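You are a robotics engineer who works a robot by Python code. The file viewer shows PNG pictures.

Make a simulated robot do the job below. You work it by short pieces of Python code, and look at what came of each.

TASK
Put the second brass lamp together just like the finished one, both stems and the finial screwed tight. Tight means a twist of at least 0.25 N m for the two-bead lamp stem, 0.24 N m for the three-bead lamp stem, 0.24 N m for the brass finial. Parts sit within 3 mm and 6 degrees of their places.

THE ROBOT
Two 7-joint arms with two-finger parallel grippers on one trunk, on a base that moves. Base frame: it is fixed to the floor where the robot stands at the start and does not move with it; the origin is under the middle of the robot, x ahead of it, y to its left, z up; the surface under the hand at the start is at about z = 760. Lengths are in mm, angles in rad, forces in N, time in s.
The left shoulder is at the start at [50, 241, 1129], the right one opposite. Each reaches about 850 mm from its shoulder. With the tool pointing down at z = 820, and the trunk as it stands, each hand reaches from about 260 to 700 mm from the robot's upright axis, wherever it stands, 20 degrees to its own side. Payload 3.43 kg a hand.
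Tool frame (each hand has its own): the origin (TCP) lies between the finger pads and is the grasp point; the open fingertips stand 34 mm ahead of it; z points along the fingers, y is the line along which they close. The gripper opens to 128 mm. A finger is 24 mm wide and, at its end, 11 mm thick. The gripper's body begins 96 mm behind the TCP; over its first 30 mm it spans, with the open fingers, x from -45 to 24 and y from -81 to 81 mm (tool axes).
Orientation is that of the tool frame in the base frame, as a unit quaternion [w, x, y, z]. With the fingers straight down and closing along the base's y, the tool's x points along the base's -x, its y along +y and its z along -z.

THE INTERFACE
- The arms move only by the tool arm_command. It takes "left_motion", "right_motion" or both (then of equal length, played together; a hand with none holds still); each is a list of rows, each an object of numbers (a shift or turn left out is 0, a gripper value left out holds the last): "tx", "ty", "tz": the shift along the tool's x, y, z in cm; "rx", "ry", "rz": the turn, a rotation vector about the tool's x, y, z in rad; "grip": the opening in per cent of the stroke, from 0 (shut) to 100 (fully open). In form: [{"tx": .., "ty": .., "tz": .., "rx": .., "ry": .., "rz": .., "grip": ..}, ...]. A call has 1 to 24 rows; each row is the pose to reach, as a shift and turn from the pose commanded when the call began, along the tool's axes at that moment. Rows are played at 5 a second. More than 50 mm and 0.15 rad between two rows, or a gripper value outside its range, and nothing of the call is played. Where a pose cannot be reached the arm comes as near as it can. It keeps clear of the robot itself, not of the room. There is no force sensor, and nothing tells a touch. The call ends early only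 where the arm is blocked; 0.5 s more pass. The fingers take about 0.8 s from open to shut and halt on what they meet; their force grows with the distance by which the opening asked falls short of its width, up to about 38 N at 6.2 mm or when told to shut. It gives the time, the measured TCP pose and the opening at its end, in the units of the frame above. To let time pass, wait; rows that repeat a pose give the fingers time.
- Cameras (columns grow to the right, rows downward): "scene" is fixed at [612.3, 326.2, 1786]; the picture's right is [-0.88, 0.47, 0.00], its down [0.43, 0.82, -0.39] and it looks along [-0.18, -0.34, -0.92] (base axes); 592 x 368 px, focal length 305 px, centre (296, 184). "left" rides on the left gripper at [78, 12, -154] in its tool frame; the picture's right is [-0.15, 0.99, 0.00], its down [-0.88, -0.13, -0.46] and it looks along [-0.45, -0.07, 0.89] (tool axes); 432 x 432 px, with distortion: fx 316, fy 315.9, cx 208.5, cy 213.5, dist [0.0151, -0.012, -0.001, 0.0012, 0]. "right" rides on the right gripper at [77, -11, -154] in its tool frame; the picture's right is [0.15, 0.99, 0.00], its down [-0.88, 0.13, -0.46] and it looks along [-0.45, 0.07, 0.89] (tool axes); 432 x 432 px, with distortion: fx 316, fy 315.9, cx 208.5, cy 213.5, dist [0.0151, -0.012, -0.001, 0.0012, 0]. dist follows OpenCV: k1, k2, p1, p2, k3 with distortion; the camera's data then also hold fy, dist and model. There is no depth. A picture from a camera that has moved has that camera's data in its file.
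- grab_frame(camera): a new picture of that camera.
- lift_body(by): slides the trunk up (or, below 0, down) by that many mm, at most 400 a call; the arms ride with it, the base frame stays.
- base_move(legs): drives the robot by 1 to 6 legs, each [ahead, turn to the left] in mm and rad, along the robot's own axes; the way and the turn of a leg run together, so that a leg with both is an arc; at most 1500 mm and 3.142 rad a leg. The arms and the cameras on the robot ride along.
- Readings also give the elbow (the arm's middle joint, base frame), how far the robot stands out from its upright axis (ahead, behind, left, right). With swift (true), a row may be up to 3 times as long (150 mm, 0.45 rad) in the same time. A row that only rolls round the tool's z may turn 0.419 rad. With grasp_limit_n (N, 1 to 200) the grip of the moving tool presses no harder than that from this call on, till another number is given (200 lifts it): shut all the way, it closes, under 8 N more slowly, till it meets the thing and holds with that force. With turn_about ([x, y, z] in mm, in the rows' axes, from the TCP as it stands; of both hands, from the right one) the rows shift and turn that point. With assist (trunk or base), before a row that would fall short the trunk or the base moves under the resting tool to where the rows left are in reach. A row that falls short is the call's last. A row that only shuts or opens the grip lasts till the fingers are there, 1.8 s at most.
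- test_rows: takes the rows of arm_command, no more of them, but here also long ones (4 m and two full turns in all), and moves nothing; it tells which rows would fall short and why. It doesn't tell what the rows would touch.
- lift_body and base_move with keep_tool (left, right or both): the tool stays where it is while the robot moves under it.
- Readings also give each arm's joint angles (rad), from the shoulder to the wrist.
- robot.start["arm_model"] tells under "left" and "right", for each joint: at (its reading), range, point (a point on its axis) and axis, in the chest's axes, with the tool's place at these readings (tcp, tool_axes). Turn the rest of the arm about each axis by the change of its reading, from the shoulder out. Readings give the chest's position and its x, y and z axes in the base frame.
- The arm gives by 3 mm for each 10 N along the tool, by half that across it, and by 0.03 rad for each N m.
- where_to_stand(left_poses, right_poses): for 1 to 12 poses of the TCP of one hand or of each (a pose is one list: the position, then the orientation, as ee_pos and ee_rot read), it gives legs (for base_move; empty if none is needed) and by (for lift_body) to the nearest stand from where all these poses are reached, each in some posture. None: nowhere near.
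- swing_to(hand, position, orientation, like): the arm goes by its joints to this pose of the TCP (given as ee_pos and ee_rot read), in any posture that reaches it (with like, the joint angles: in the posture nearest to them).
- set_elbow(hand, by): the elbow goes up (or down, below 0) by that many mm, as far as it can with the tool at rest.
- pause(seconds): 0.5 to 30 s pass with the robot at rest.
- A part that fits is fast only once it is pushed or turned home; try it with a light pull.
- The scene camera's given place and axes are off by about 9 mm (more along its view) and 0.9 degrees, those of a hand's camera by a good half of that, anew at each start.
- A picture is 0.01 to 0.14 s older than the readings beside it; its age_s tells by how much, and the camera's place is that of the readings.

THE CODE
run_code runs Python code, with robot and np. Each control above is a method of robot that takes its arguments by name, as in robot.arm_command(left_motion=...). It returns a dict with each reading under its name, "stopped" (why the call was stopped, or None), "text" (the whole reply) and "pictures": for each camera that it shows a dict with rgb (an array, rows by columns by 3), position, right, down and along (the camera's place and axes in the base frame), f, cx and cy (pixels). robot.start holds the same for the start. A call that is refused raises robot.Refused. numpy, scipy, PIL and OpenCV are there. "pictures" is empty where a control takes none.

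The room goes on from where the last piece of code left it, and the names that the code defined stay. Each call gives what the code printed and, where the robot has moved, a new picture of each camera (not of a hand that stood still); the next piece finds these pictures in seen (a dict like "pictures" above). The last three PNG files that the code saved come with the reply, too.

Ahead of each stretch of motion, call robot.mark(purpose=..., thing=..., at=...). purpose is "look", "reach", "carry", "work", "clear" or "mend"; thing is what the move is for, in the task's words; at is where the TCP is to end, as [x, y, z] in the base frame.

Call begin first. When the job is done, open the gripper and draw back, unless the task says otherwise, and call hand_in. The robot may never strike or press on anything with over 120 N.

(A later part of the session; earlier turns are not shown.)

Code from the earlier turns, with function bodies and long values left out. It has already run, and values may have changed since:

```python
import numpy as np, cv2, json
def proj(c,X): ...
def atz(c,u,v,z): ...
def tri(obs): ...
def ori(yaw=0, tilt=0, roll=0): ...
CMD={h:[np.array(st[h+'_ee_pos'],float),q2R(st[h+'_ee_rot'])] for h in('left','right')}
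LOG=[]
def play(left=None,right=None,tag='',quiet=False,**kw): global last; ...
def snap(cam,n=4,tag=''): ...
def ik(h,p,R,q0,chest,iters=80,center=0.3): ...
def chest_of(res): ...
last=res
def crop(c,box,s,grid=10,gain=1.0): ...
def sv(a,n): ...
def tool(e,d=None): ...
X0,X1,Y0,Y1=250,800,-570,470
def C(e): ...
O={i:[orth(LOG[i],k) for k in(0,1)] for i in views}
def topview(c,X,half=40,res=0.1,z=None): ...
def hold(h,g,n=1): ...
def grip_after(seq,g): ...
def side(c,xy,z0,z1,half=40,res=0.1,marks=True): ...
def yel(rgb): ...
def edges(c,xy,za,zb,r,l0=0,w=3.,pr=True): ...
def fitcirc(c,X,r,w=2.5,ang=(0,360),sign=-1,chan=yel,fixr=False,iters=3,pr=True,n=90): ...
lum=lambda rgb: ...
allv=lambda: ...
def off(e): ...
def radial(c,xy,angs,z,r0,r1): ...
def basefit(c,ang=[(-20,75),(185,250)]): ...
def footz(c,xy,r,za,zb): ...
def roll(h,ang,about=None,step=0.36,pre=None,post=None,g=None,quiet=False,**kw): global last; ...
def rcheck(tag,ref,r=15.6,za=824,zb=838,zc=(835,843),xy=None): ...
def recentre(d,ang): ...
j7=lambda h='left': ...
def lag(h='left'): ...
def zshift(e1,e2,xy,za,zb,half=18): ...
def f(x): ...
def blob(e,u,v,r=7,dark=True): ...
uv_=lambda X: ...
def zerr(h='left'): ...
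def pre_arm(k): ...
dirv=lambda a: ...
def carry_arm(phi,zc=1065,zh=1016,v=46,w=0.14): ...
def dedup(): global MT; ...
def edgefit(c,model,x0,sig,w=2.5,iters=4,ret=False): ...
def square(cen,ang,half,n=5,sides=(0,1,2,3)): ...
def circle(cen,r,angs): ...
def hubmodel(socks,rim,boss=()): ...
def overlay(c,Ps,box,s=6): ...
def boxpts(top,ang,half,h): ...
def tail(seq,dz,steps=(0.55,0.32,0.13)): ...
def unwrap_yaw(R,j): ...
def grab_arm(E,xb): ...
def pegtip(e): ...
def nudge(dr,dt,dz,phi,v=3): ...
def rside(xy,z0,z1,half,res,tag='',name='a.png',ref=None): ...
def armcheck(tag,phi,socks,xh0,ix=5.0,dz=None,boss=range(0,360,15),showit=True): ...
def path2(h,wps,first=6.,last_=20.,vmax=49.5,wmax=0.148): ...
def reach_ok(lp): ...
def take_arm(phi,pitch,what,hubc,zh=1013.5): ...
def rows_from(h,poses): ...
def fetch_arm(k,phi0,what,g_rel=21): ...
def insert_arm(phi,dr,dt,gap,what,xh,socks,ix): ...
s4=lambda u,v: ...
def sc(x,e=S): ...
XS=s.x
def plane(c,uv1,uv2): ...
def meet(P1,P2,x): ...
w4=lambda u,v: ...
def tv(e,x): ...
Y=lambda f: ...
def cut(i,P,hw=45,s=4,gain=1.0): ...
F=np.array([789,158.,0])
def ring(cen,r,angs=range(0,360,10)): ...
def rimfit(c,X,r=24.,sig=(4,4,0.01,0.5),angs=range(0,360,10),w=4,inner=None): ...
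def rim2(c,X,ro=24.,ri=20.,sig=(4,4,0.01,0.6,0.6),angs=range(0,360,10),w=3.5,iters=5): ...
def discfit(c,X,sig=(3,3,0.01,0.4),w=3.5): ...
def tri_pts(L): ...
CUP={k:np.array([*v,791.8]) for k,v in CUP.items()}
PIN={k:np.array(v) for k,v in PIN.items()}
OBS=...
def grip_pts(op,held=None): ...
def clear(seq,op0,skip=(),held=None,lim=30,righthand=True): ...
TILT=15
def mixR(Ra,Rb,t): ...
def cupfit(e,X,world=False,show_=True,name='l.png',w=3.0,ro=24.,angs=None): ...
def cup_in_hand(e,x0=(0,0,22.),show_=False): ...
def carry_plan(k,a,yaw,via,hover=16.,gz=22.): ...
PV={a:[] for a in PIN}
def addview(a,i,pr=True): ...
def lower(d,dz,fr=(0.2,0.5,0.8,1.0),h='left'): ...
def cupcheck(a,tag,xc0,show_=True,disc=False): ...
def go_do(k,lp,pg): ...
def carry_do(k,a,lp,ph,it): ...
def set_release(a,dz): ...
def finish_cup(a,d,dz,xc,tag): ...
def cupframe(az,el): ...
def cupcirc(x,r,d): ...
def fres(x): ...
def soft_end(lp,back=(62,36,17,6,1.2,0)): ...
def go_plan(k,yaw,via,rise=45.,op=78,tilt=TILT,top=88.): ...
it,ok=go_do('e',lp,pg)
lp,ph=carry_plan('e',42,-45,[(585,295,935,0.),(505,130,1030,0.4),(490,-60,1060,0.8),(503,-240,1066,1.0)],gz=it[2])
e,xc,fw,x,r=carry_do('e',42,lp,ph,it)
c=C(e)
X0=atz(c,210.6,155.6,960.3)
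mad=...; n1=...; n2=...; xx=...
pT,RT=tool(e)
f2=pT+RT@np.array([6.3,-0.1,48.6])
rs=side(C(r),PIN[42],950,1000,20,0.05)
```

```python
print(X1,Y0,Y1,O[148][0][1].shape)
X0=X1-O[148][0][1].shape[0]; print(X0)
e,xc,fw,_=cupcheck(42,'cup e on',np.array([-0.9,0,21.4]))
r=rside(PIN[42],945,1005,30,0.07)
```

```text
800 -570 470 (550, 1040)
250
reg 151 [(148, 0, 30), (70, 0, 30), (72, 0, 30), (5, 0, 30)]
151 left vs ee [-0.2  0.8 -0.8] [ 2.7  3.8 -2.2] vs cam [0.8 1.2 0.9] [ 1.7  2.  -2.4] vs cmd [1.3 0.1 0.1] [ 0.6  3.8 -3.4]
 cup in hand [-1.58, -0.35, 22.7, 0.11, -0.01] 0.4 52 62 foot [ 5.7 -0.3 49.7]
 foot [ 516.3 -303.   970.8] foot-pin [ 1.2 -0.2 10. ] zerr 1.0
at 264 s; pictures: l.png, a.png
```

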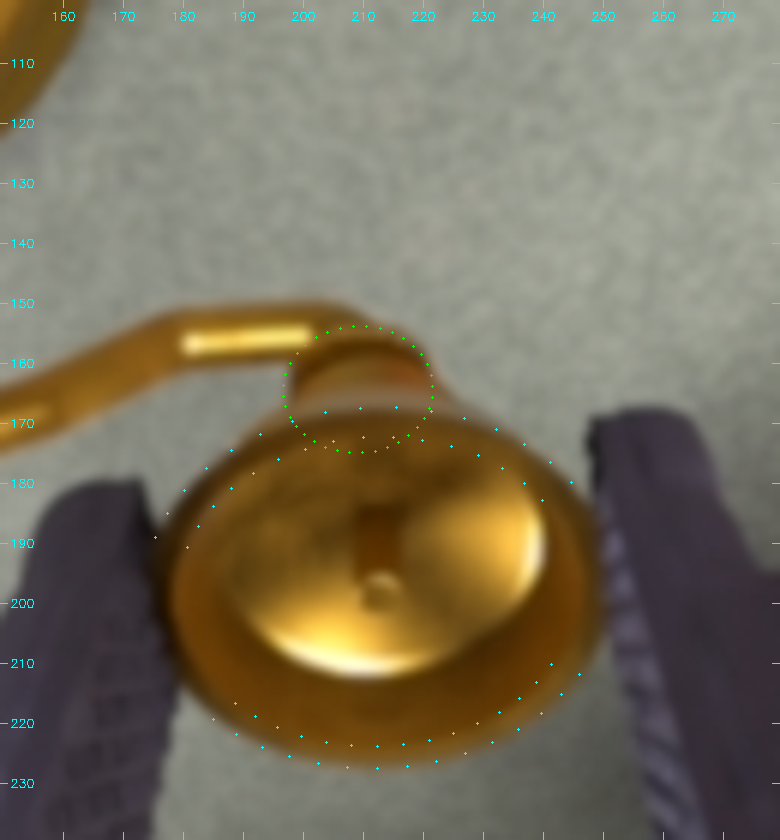

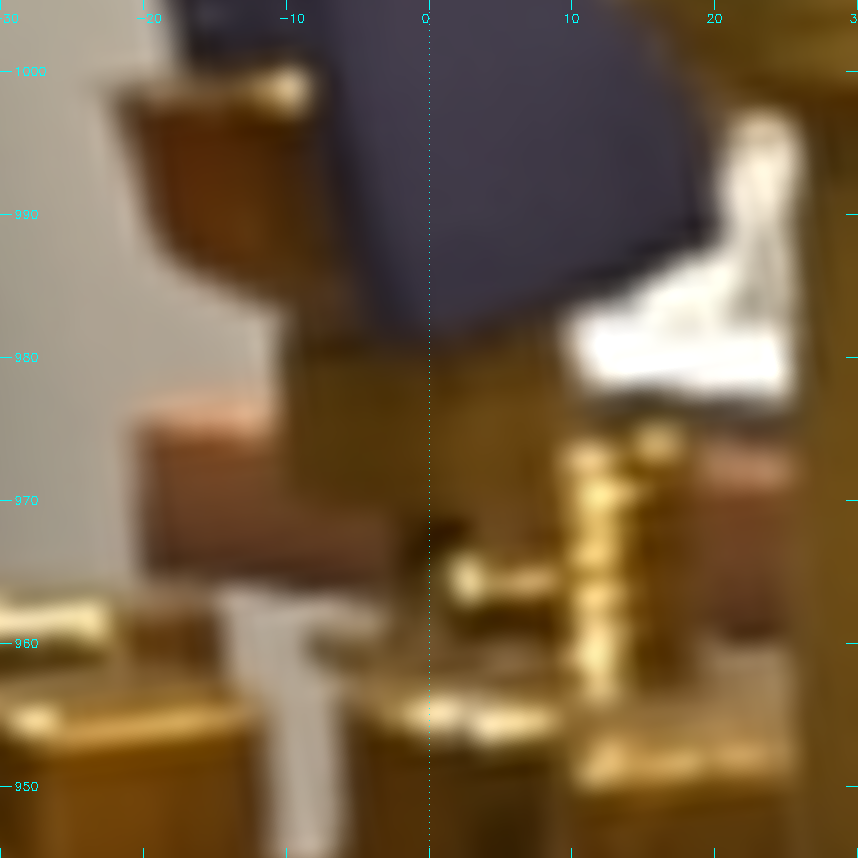

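```python
finish_cup(42,(-0.45,-0.45),9.8,np.array([-0.9,0,21.4]),'cup e home')
r=rside(PIN[42],945,1005,30,0.07)
for yw in(30,45,60,75):
    R=ori(yw,TILT); p=CUP['f']-23*R[:,2]; print(yw); clear([(p,R,72),(p+[0,0,60],R,72)],72,skip=('cupf',),lim=50)
    q,e1,e2,mg,_=ik('left',p,R,[1.49,1.9,-2.06,1.2,2.0,-0.94,0.3],chest_of(last)); print(np.round(q,2),round(e1,1),round(mg,2),np.round(_[3]))
```

```text
left [ 510.3 -298.1 1010.3] err [ 0.5 -0.  -0.1] rot(mrad) [-2.1 -0.  -1.3] open 45.6 q [1.41, 0.72, -1.26, 1.84, 1.31, -1.62, 0.83]
reg 153 [(151, 0, 30), (148, 0, 30), (70, 0, 30), (72, 0, 30)]
153 left vs ee [ 0.1 -0.5  0.1] [ 1.   2.  -0.9] vs cam [ 2.  -1.3  0.8] [ 1.3  2.1 -1.2] vs cmd [ 0.6 -0.5 -0.1] [-1.1  2.  -2.2]
 cup in hand [-1.57, -0.36, 22.65, 0.12, -0.01] 0.38 52 62 foot [ 5.7 -0.3 49.7]
 foot [ 515.3 -304.1  960.9] foot-pin [ 0.1 -1.3  0.1] zerr -0.1
left [ 510.1 -298.1 1008.4] err [ 0.3 -0.  -2. ] rot(mrad) [-3.2  2.6 -1.6] open 62.7 q [1.41, 0.72, -1.26, 1.84, 1.31, -1.62, 0.83]
30
  rows 2 gaps {'wall': (1, 1)}
[ 1.2  2.1 -2.1  1.4  1.9 -0.5  0.3] 0.0 0.5 [ 204.  309. 1247.]
45
  rows 2 gaps {'wall': (7, 1)}
[ 0.9  2.  -1.9  1.5  1.9 -0.5  0.7] 0.0 0.57 [ 239.  299. 1270.]
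60
  rows 2 gaps {'wall': (15, 0)}
[ 0.7  1.9 -1.8  1.5  1.9 -0.5  1. ] 0.0 0.61 [ 262.  290. 1277.]
75
  rows 2 gaps {'wall': (26, 0)}
[ 0.6  1.9 -1.7  1.4  1.9 -0.5  1.3] 0.0 0.64 [ 275.  285. 1276.]
at 266 s; pictures: scene, left, a.png
```

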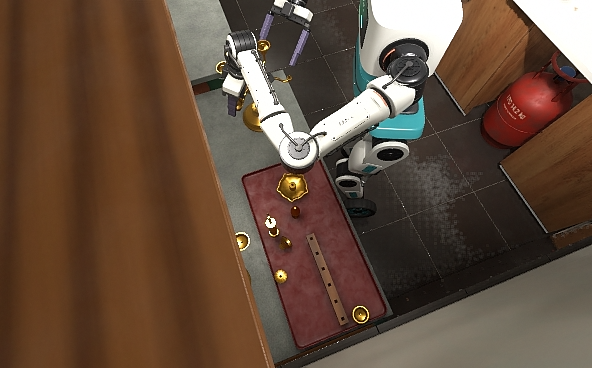

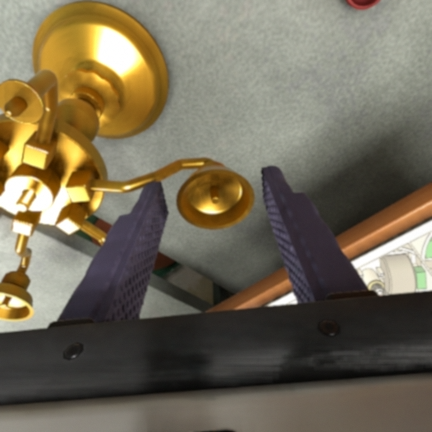

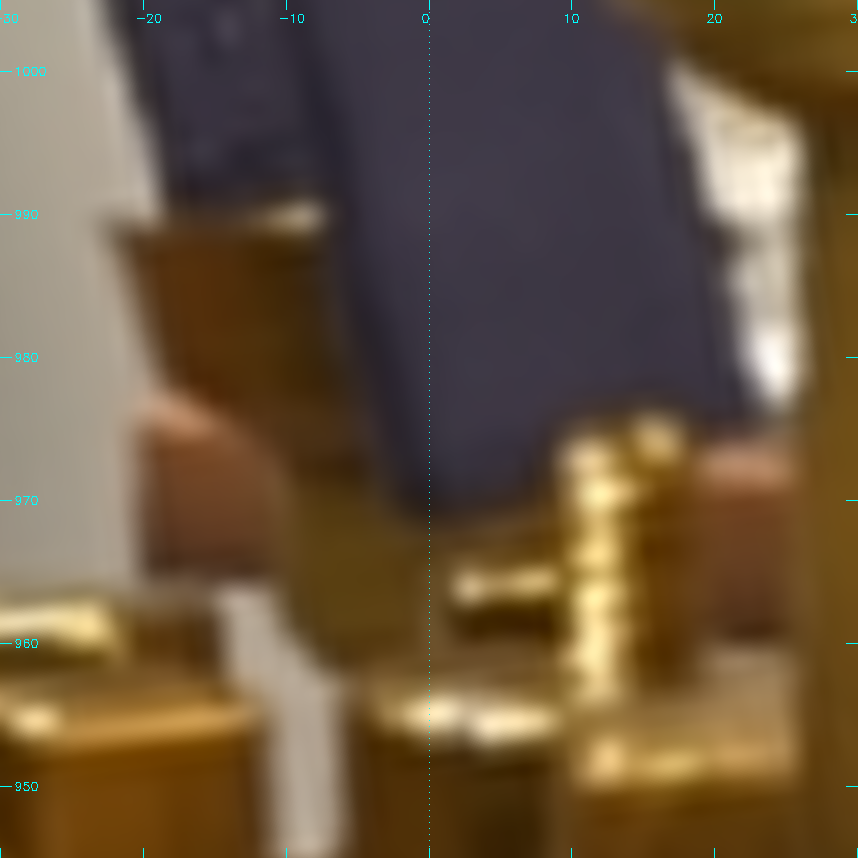

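```python
c=C(LOG[102]); sv(np.hstack([crop(LOG[102],(0,0,432,300),1),crop(LOG[94],(0,0,432,300),1)]),'a.png')
S4=snap('scene',6,'s'); cs4=sc(XS,S4); sv(topview(cs4,[480,420,782],90,0.2),'b.png')
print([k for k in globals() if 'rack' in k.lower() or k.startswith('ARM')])
```

```text
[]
at 266 s; pictures: a.png, b.png
```

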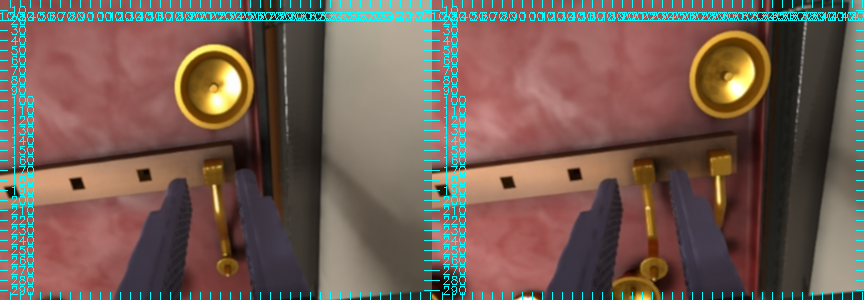

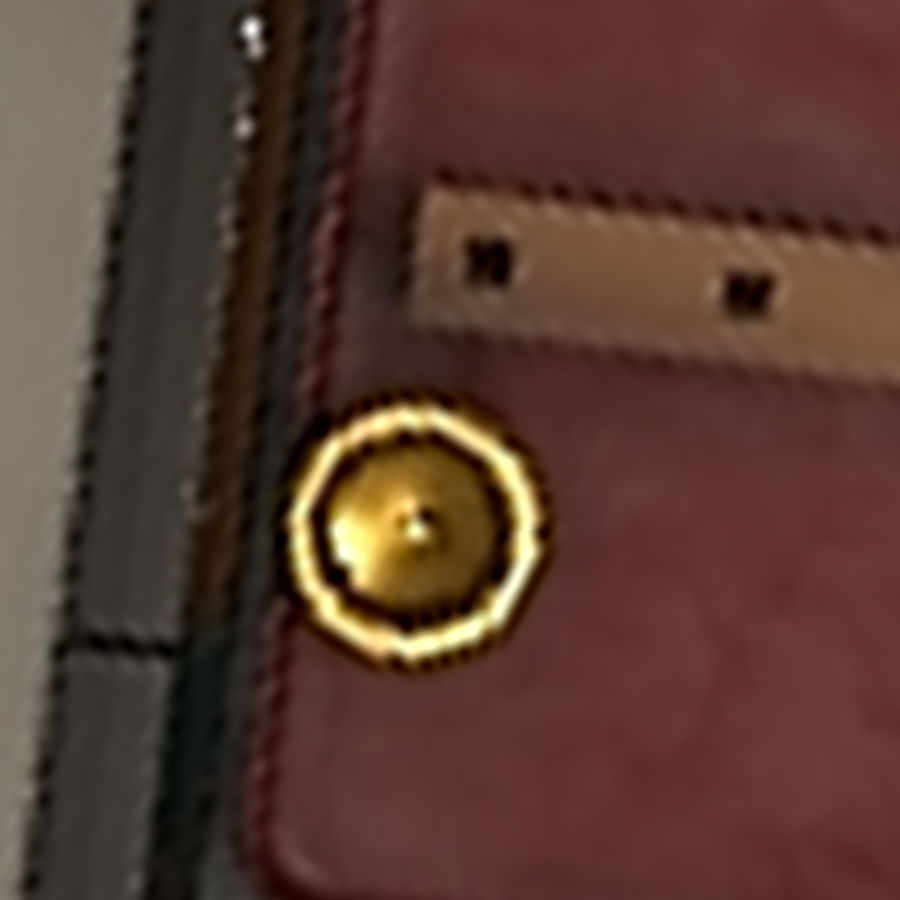

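```python
ims=[crop(LOG[102],(125,135,245,200),8),crop(LOG[94],(130,120,250,185),8),crop(LOG[143 if LOG[143]['cam']=='left' else 142],(0,0,120,65),8)]
sv(np.vstack(ims[:2]),'a.png')
print([(i,LOG[i]['tag']) for i in range(140,len(LOG)) if LOG[i]['cam']=='left'])
```

```text
[(140, 'cup a home'), (142, 'cup d pre'), (143, 'cup d tipped'), (146, 'cup e pre'), (147, 'cup e held'), (148, 'cup e hover'), (150, 'cup e on'), (151, 'cup e on'), (153, 'cup e home')]
at 266 s; pictures: a.png
```

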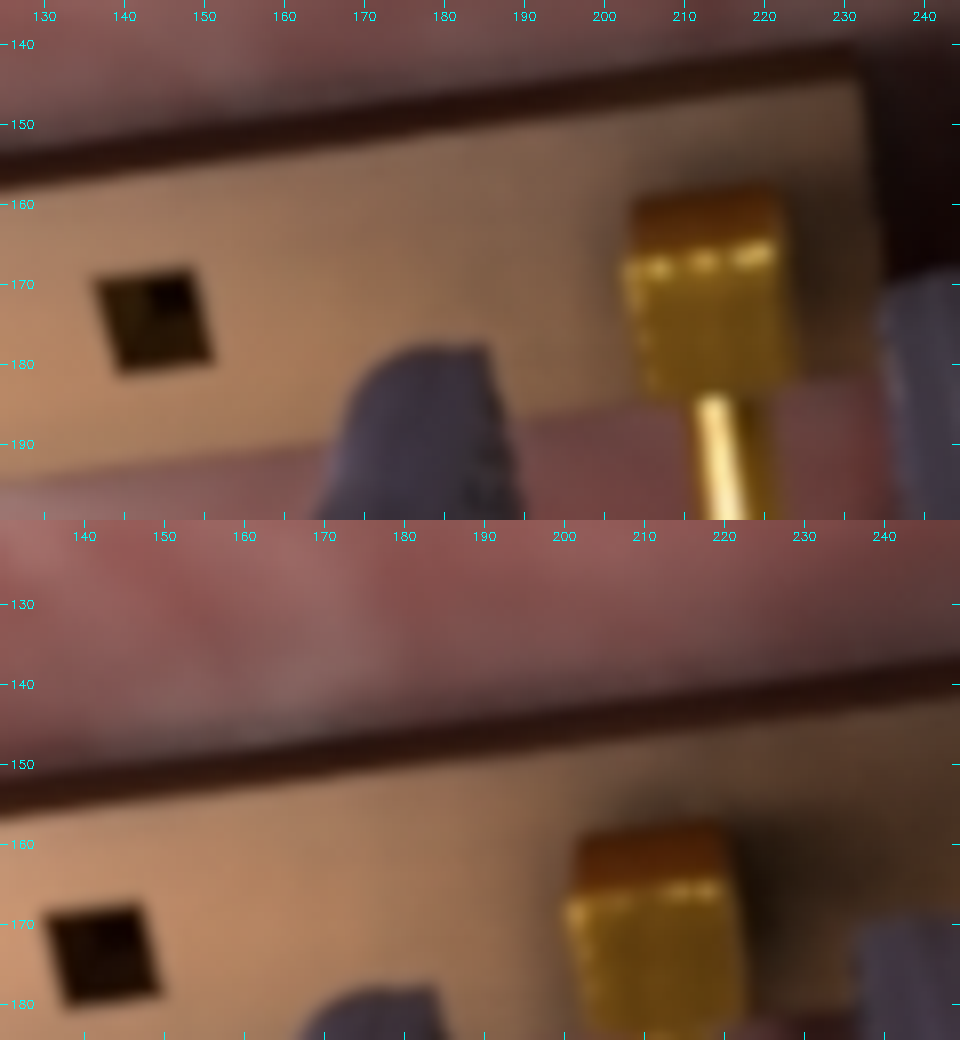

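```python
ca,cb=C(LOG[102]),C(LOG[94])
Xs,rs=tri([(ca,143.5,174.8),(cb,74.5,182.3)]); print(Xs,rs)
sv(np.vstack([crop(LOG[102],(50,160,170,200),8),crop(LOG[94],(50,160,170,200),8)]),'a.png')
Xs,rs=tri([(ca,77.3,183.4),(cb,74.5,182.3)]); print(Xs,rs)
Xs,rs=tri([(ca,143.5,174.8),(cb,142.3,174.2)]); print(Xs,rs)
for z in (778,782,786):
    a,b=atz(ca,231.7,144.5,z),atz(ca,130,157,z); d=(b-a)/np.linalg.norm(b-a); print(z,np.round(a,1),np.round(np.degrees(np.arctan2(d[1],d[0])),1),'dist',np.cross(d,CUP['f']-a)[2], 'bottom edge',atz(ca,231,139.7,764))
```

```text
[ 383.9  500.4 1213.8] [[0.0, 0.0], [-0.0, -0.0]]
[-1391.6  4322.3  8063.4] [[0.0, -0.2], [-0.0, 0.2]]
[-6992.2  8682.3 26655.8] [[-0.0, -0.0], [0.0, 0.0]]
778 [505.3 428.7 778. ] -98.0 dist -39.49550657097631 bottom edge [505.4 428.8 764. ]
782 [504.3 428.7 782. ] -98.0 dist -38.4295525771743 bottom edge [505.4 428.8 764. ]
786 [503.2 428.8 786. ] -98.0 dist -37.363598583372244 bottom edge [505.4 428.8 764. ]
at 266 s; pictures: a.png
```

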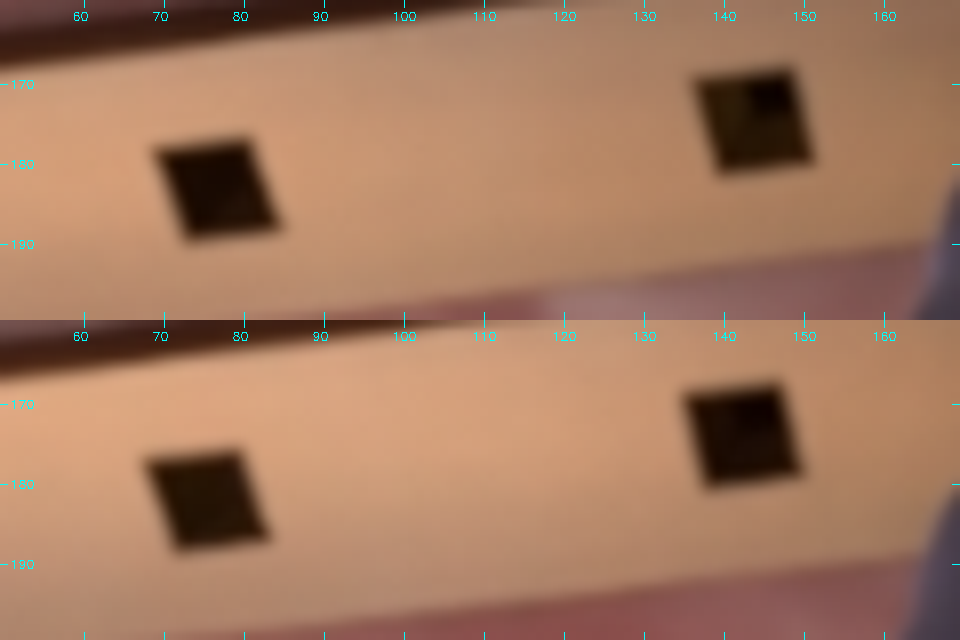

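```python
print(tri([(ca,76.7,183.1),(cb,142.3,174.2)]))
R=ori(80,TILT); p=CUP['f']-25.5*R[:,2]; W=p+grip_pts(68)@R.T; print('lowest finger point',W[:,2].min())
```

```text
(array([503.1, 309.9, 779.7]), [[-0.0, -0.1], [0.0, 0.1]])
lowest finger point 781.063357431086
at 266 s; pictures: none, as the robot has not moved
```

```python
p0,R0_=CMD['left']; Rg=ori(78,TILT); pg=CUP['f']-27.5*Rg[:,2]; phv=pg+[0,0,28]
wps=[(p0+[0,0,45],R0_,63),(np.array([492,-170,1068.]),mixR(R0_,Rg,0.15),66),(np.array([455,120,1020.]),mixR(R0_,Rg,0.6),66),(np.array([458,360,930.]),mixR(R0_,Rg,0.97),66),(phv+[0,0,25],Rg,66),(phv,Rg,66)]
lp=path2('left',wps); clear(lp[2:],63,skip=('cupf','pin42'),lim=45); print(reach_ok(lp),len(lp))
for x in lp: print(np.round(x[0]),end='')
```

```text
rows 20 gaps {'wall': (41, 19)}
True 22
[ 510. -298. 1016.][ 510. -298. 1035.][ 508. -282. 1061.][ 501. -234. 1066.][ 494. -186. 1068.][ 488. -140. 1067.][ 480.  -95. 1064.][ 473.  -52. 1058.][ 466.   -9. 1050.][ 460.   34. 1040.][ 456.   77. 1030.][ 455.  120. 1020.][ 455.  165. 1009.][455. 211. 995.][456. 256. 980.][457. 300. 962.][458. 342. 941.][459. 382. 916.][463. 416. 883.][464. 419. 859.][464. 419. 850.][464. 419. 846.]
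at 266 s; pictures: scene
```

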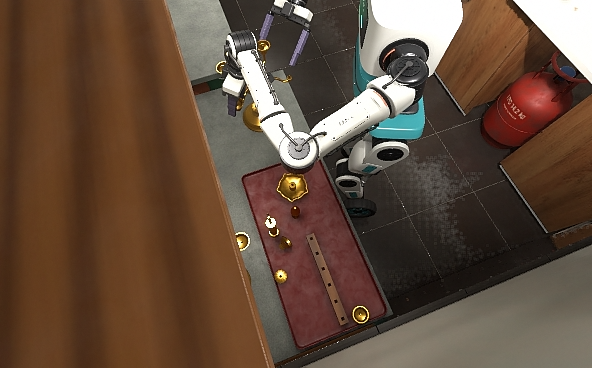

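```python
robot.mark(purpose='reach',thing='lamp cup',at=pg.tolist())
play(left=lp)
e=snap('left',4,'cup f hover'); c=C(e); pT,RT=tool(e)
x,mad,n1,n2,P=rim2(c,CUP['f'],24,20.6,sig=(3,3,.5,.02,.02),w=2.2); print(np.round(x,1),round(mad,2),n1,n2)
mv=x[:3]-27.5*RT[:,2]-pT; print('move',mv)
sv(overlay(c,[(P,(0,255,255))],(100,60,320,260),4),'b.png')
```

```text
left [464.  418.4 845.3] err [ 0.4 -0.8 -1.1] rot(mrad) [ 0.9  2.4 -4.6] open 66.0 q [1.46, 2.1, -1.97, 1.49, 1.38, -1.02, 1.41]
[464.9 426.9 793.6  24.   20.6] 0.09 71 72
move [ -0.5   0.8 -24.8]
at 271 s; pictures: scene, left, b.png
```

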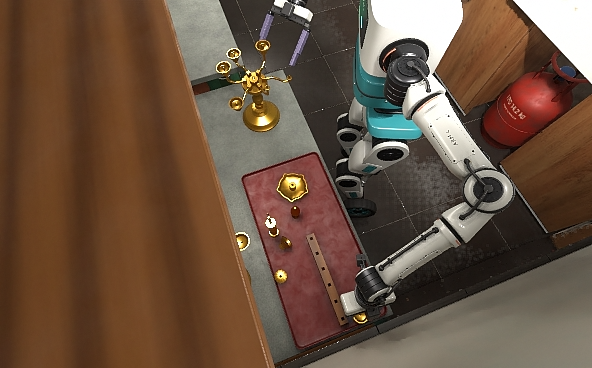

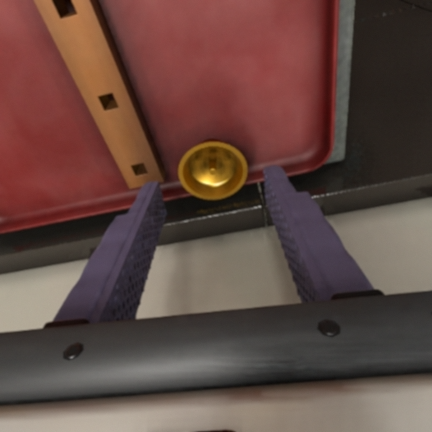

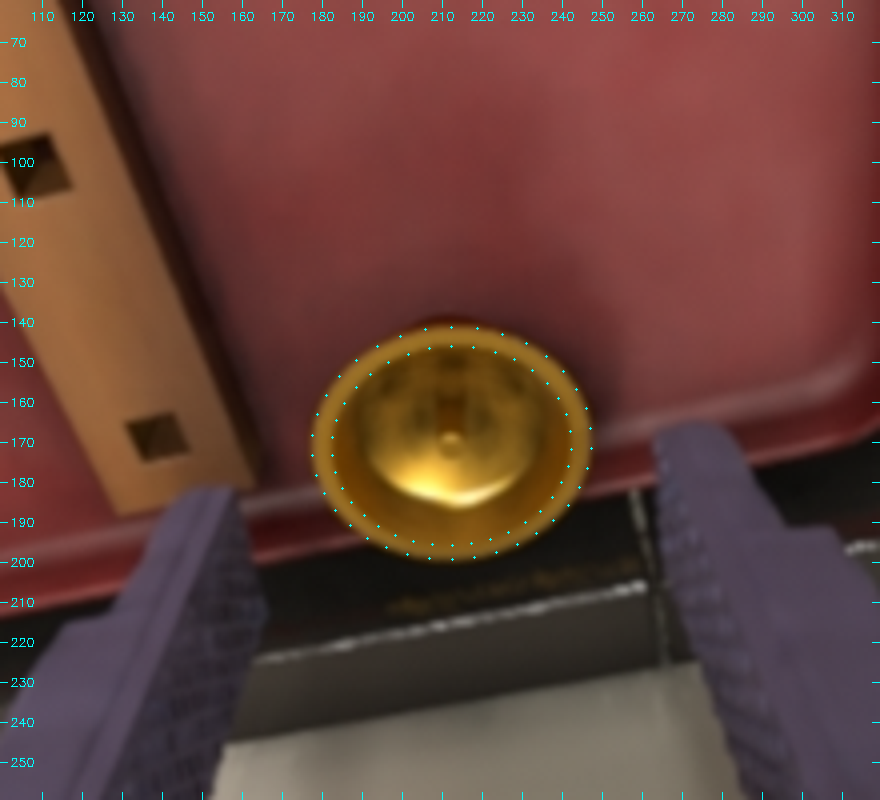

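```python
lower((-0.5,0.3),26.,fr=(0.25,0.62,0.9,1.0))
e=snap('left',4,'cup f pre'); c=C(e); pT,RT=tool(e)
x,mad,n1,n2,P=rim2(c,CUP['f'],24,20.6,sig=(3,3,.5,.02,.02),w=2.2); it=(x[:3]-pT)@RT; print(np.round(x,1),round(mad,2),n1,n2,it)
PV[102]=[]; PIN[102]=np.array([408,-292.5,1010.3]); ims=[]
for i in (148,151,153):
    c=C(LOG[i]); x,mad,n1,n2,Pd=discfit(c,PIN[102],w=5); print(i,np.round(x,1),round(mad,2),n1); ims.append(overlay(c,[(Pd,(0,255,0))],(0,55,80,135),4))
sv(np.hstack(ims),'a.png')
```

```text
left [463.3 418.  818. ] err [ 0.2 -1.5 -2.4] rot(mrad) [ 0.9  2.4 -4.6] open 66.0 q [1.48, 2.05, -2.08, 1.44, 1.39, -0.94, 1.43]
[464.8 426.8 792.9  24.   20.6] 0.09 70 72 [-1.1  0.2 25.8]
148 [ 407.7 -294.1 1010.3    9.1] 0.18 24
151 [ 408.2 -294.2 1010.3    9.2] 0.42 24
153 [ 408.2 -293.8 1010.3    9. ] 0.28 18
at 272 s; pictures: scene, left, a.png
```

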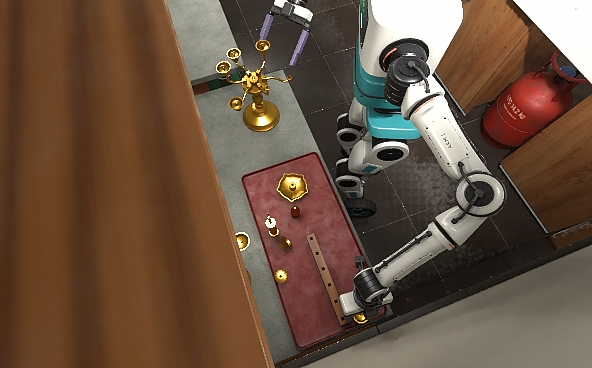

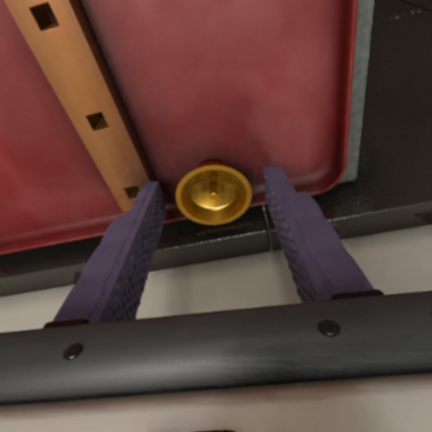

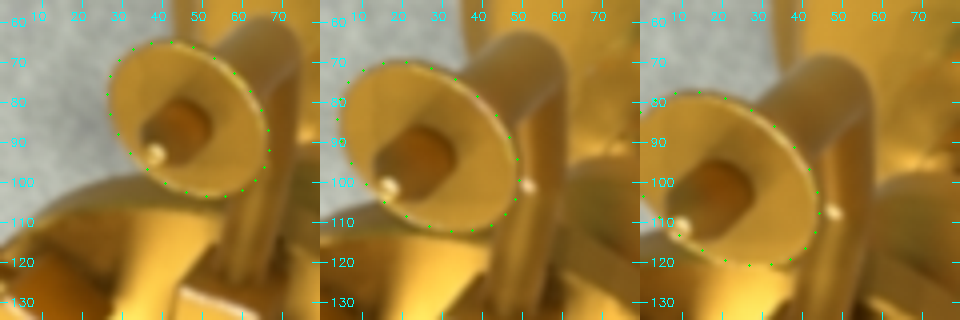

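```python
PIN[102]=np.array([407.9,-294.0,1010.3]); OBS['pin102']=(407.9,-294,9,985,1023)
lp,ph=carry_plan('f',102,-55,[(460,360,935,0.05),(450,120,1030,0.4),(425,-140,1100,0.85)],gz=it[2])
for x in lp: print(np.round(x[0]),end='')
if reach_ok(lp): e,xc,fw,x,r=carry_do('f',102,lp,ph,it)
```

```text
rows 21 gaps {}
 reach True
[463. 420. 826.][463. 420. 845.][462. 407. 891.][461. 372. 926.][459. 335. 951.][457. 293. 972.][456. 247. 990.][ 454.  201. 1005.][ 452.  156. 1019.][ 450.  114. 1032.][ 447.   77. 1044.][ 444.   41. 1056.][ 441.    7. 1067.][ 438.  -27. 1077.][ 434.  -63. 1086.][ 430. -100. 1093.][ 425. -141. 1100.][ 419. -189. 1106.][ 412. -237. 1110.][ 405. -284. 1114.][ 404. -289. 1105.][ 404. -289. 1096.][ 404. -289. 1092.]left [464.2 418.7 818. ] err [ 1.1 -0.8 -2.4] rot(mrad) [ 0.6 -1.2  0.6] open 45.8 q [1.49, 2.06, -2.07, 1.45, 1.39, -0.96, 1.43]
 cup in hand [-1.09, -0.0, 25.26, -0.15, 0.0] 0.09 60 62 foot [ 6.2  0.  52.3]
left [ 403.9 -290.7 1089.7] err [-0.2 -2.2 -2.5] rot(mrad) [0.8 1.5 3.7] open 45.8 q [1.6, 0.69, -1.24, 2.11, 1.55, -1.72, 1.0]
reg 159 [(53, 0, 30), (51, 0, 30), (55, 0, 30), (70, 0, 30)]
159 left vs ee [-0.1  1.1  1. ] [ 1.1 -0.5  0.6] vs cam [0.4 0.7 0.6] [ 1.3 -0.4 -0.8] vs cmd [-0.3 -1.  -1.5] [1.9 1.  4.3]
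 cup in hand [-2.07, -0.37, 27.77, 0.16, -0.0] 0.2 53 62 foot [ 5.1 -0.4 54.8]
 disc [ 407.  -292.9 1010.3    8.7] 0.28 20
 foot [ 408.8 -297.2 1036.4] foot-pin [ 1.9 -4.5 26.1] zerr -2.5
at 278 s; pictures: scene, left, l.png, a.png
```

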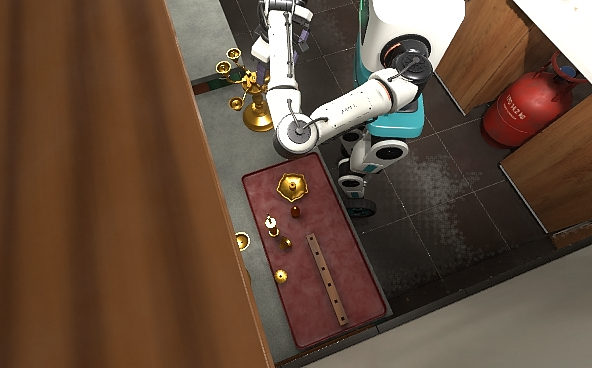

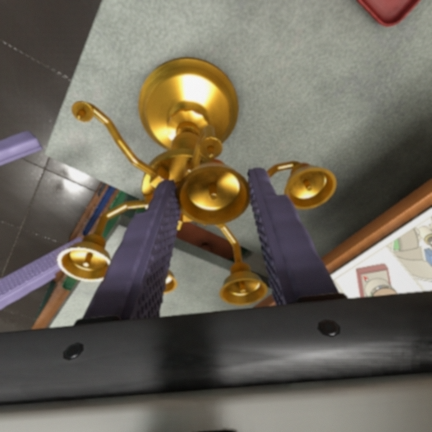

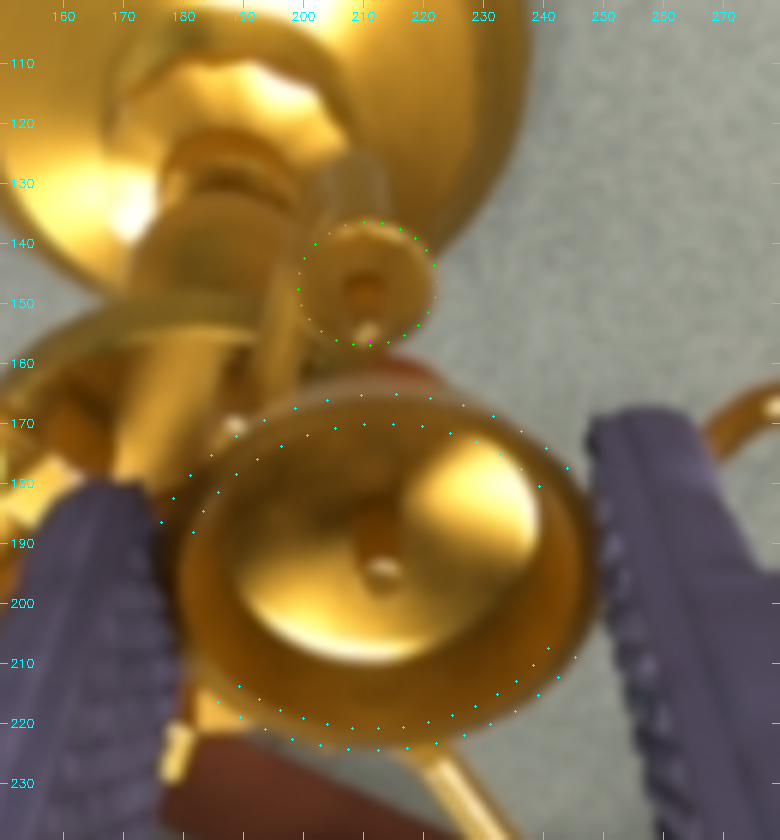

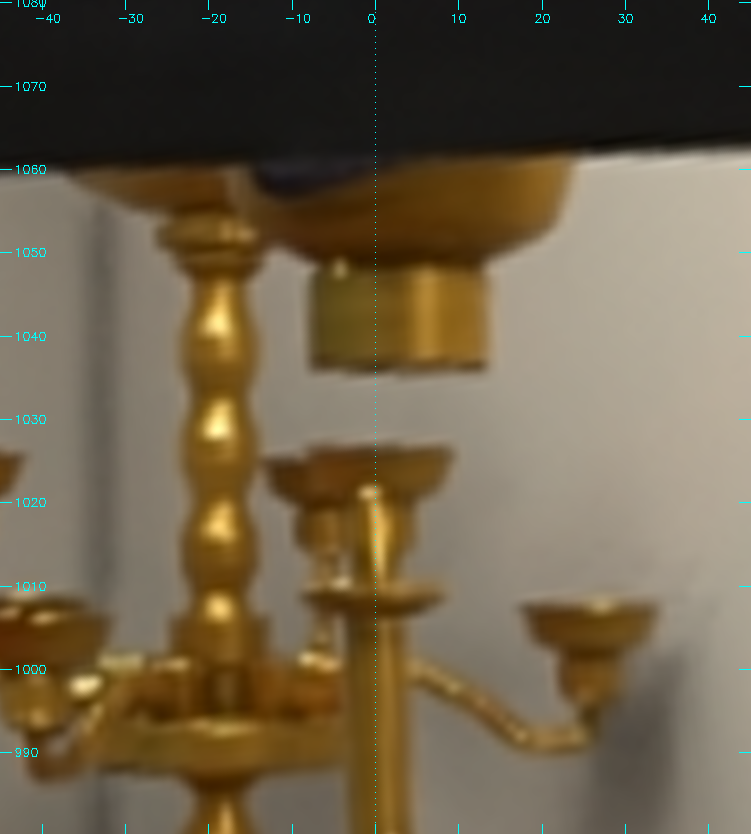

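```python
PIN[102]=np.array([407.4,-293.6,1010.3])
robot.mark(purpose='carry',thing='lamp cup',at=(CMD['left'][0]+[-1.1,3.1,-26]).tolist())
lower((-1.1,3.1),17.,fr=(0.15,0.4,0.65,0.87,1.0))
xc=np.array([-1.4,0,26.])
e,xc_,fw,_=cupcheck(102,'cup f on',xc)
r=rside(PIN[102],990,1050,30,0.08)
```

```text
left [ 403.6 -286.3 1074.3] err [ 0.6 -0.9 -0.9] rot(mrad) [0.8 1.5 3.7] open 45.8 q [1.56, 0.71, -1.25, 2.13, 1.51, -1.7, 1.0]
reg 161 [(159, 0, 30), (53, 0, 30), (51, 0, 30), (70, 0, 30)]
161 left vs ee [-0.7  0.5  0.9] [-0.  -0.9  1. ] vs cam [ 0.3 -1.   0.1] [-1.2  0.3 -0.2] vs cmd [-0.1 -0.4 -0.1] [0.8 0.5 4.7]
 cup in hand [-2.19, -0.35, 27.92, 0.14, 0.0] 0.2 51 62 foot [ 5.  -0.3 55. ]
 foot [ 408.  -293.6 1020.7] foot-pin [ 0.7 -0.3 10.4] zerr -0.9
at 279 s; pictures: scene, left, l.png, a.png
```

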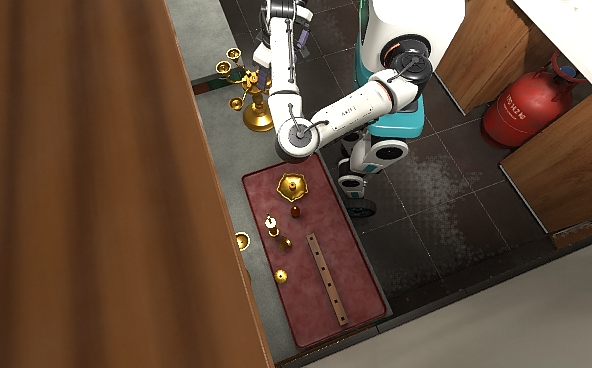

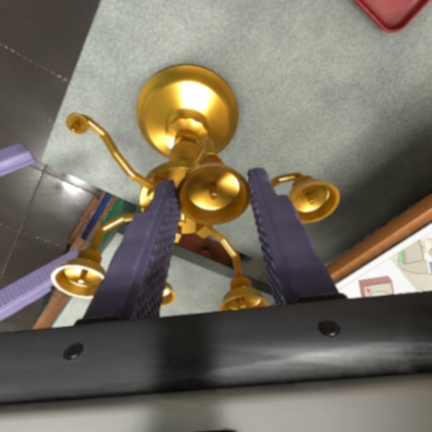

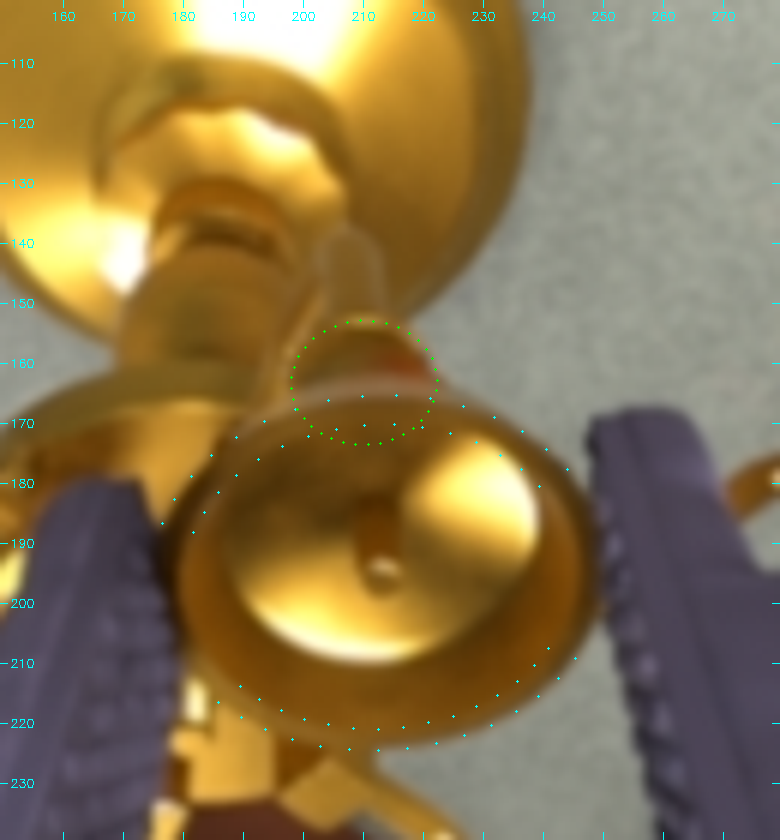

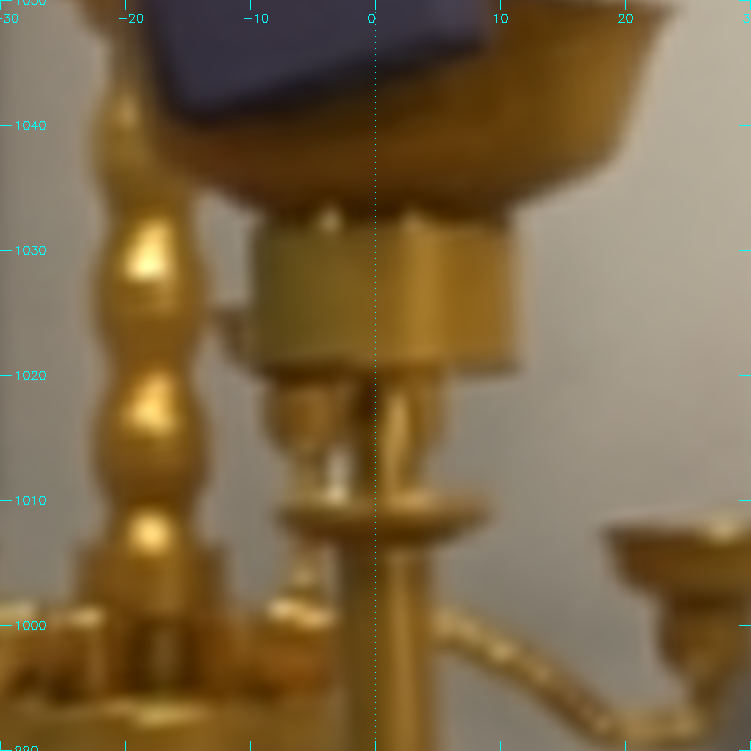

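```python
finish_cup(102,(-0.45,-0.05),10.8,xc,'cup f home')
r=rside(PIN[102],990,1050,30,0.08)
ST=np.array([584.8,75.3,0])
out=[]
for x in LOG:
    if x['cam']=='scene': continue
    c=C(x); ok=True
    for z in (770,950):
        P=ST+[0,0,z]; d=P-c['position']
        if d@c['along']<=0.5*np.linalg.norm(d): ok=False;break
        uv=proj(c,P[None])[0]
        if not(5<uv[0]<427 and 5<uv[1]<300): ok=False
    if ok: out.append((x['id'],x['cam'][0],round(np.linalg.norm(d)),round(np.degrees(np.arcsin(-d[2]/np.linalg.norm(d))))))
print(out)
sv(np.hstack([side(C(LOG[12]),ST,755,965,30,0.2),side(C(LOG[27]),ST,755,965,30,0.2),side(C(r),F,965,1175,30,0.2)]),'b.png')
```

```text
left [ 403.4 -286.5 1065.8] err [ 0.9 -1.   1.4] rot(mrad) [-0.1 -0.3  3.8] open 45.8 q [1.54, 0.72, -1.26, 2.15, 1.48, -1.68, 1.0]
reg 163 [(161, 0, 30), (159, 0, 30), (53, 0, 30), (51, 0, 30)]
163 left vs ee [-1.4  0.4 -1.1] [-0.5 -0.2  0.6] vs cam [-0.2  0.4  1. ] [-2.3  0.7 -0.5] vs cmd [-0.5 -0.7  0.3] [-0.5 -0.5  4.4]
 cup in hand [-2.24, -0.28, 27.92, 0.09, 0.0] 0.22 54 62 foot [ 5.  -0.3 55. ]
 foot [ 407.2 -294.  1010.3] foot-pin [-0.1 -0.7  0. ] zerr 1.4
left [ 403.2 -286.5 1063.7] err [ 0.7 -1.  -0.7] rot(mrad) [-2.7 -1.1  3.7] open 62.9 q [1.54, 0.72, -1.27, 2.15, 1.48, -1.68, 1.0]
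[(9, 'l', 344, 53), (21, 'l', 97, 67), (49, 'r', 759, 5), (52, 'r', 760, 5), (54, 'r', 760, 5), (56, 'r', 760, 5), (58, 'r', 760, 5), (61, 'r', 760, 5), (64, 'r', 760, 5), (67, 'r', 760, 5), (69, 'r', 760, 5), (71, 'r', 760, 5), (73, 'r', 760, 5), (75, 'r', 760, 5), (77, 'r', 760, 5), (79, 'r', 760, 5), (81, 'r', 760, 5), (83, 'r', 760, 5), (85, 'r', 760, 5), (87, 'r', 760, 5), (89, 'r', 760, 5), (91, 'r', 760, 5), (93, 'r', 760, 5), (95, 'r', 760, 5), (97, 'r', 760, 5), (99, 'r', 760, 5), (101, 'r', 760, 5), (103, 'r', 760, 5), (105, 'r', 760, 5), (107, 'r', 760, 5), (109, 'r', 760, 5), (111, 'r', 760, 5), (113, 'r', 760, 5), (114, 'r', 760, 5), (119, 'r', 760, 5), (122, 'r', 760, 5), (128, 'r', 760, 5), (130, 'r', 760, 5), (132, 'r', 760, 5), (133, 'r', 760, 5), (137, 'r', 760, 5), (139, 'r', 760, 5), (141, 'r', 760, 5), (145, 'r', 760, 5), (149, 'r', 760, 5), (152, 'r', 760, 5), (154, 'r', 760, 5), (160, 'r', 760, 5), (162, 'r', 760, 5), (164, 'r', 760, 5)]
at 281 s; pictures: scene, left, a.png, b.png
```

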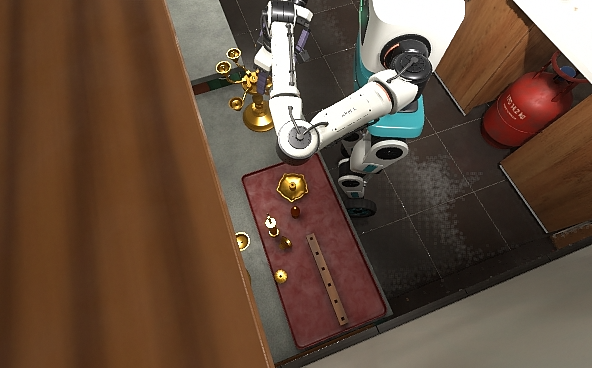

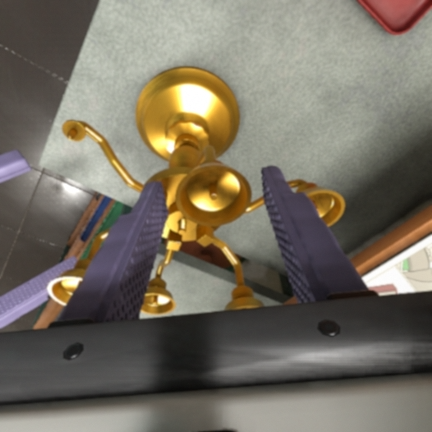

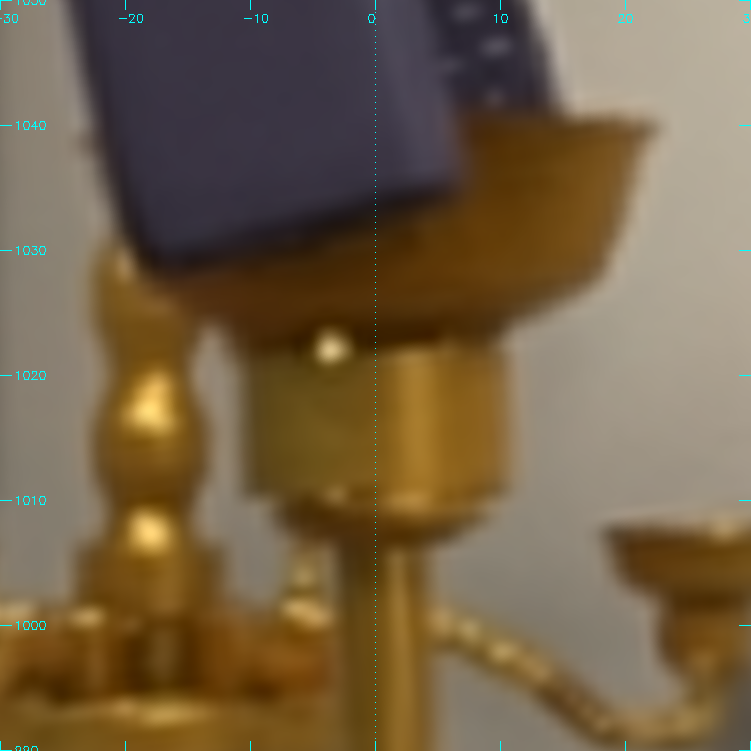

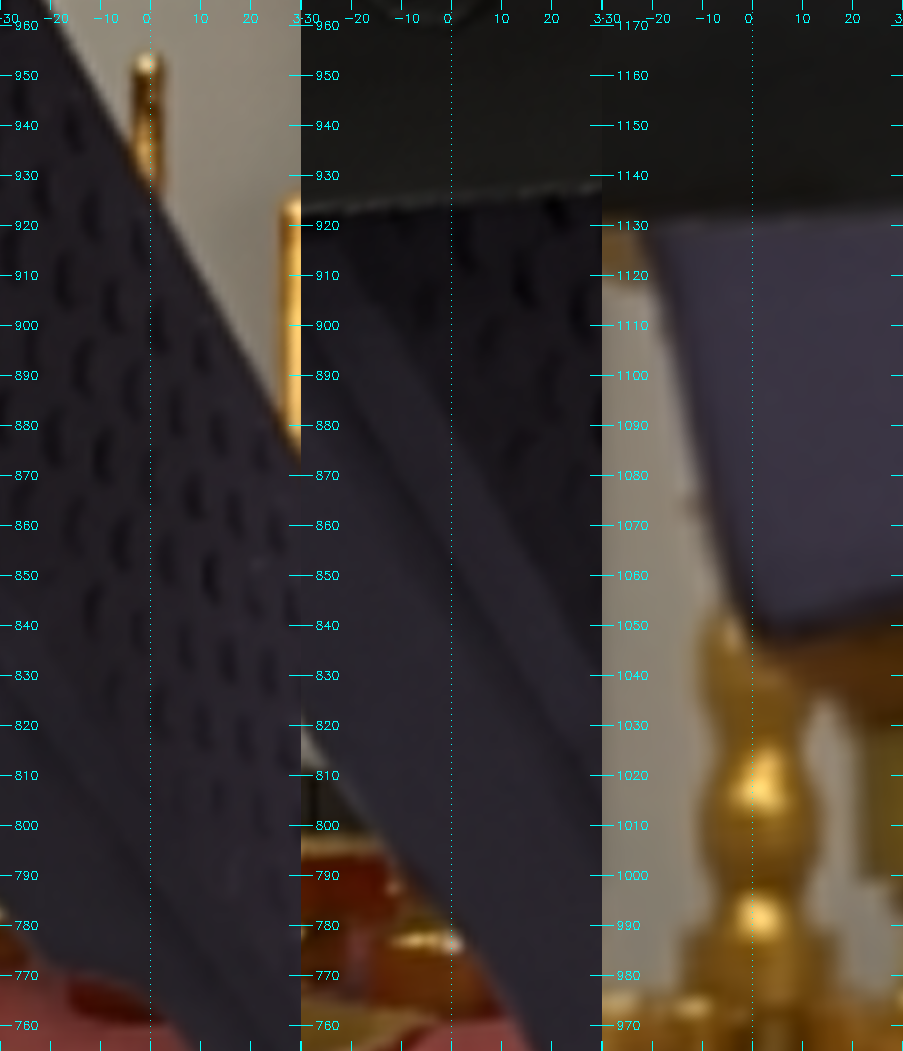

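```python
sv(np.hstack([side(C(LOG[9]),ST,755,965,30,0.2),side(C(LOG[160]),F,965,1175,30,0.2),side(C(LOG[114]),F,965,1175,30,0.2),side(C(LOG[5]),ST,755,965,30,0.2)]),'b.png')
print([(i,LOG[i]['tag']) for i in range(0,48) if LOG[i]['cam']=='left'])
```

```text
[(2, 'start'), (3, 'look1'), (6, 'stand'), (9, 'way1'), (11, 'way2'), (14, 'collar pre'), (15, 'collar held'), (16, 'collar hover'), (18, 'collar on'), (21, 'stem2 pre'), (23, 'stem2 held'), (24, 'stem2 hover'), (26, 'stem2 on'), (28, 'stem2 on'), (30, 'stem2 in'), (32, 'stem2 in'), (35, 'turn1'), (40, 'turn'), (42, 'turn'), (44, 'turn'), (47, 'snug')]
at 281 s; pictures: b.png
```

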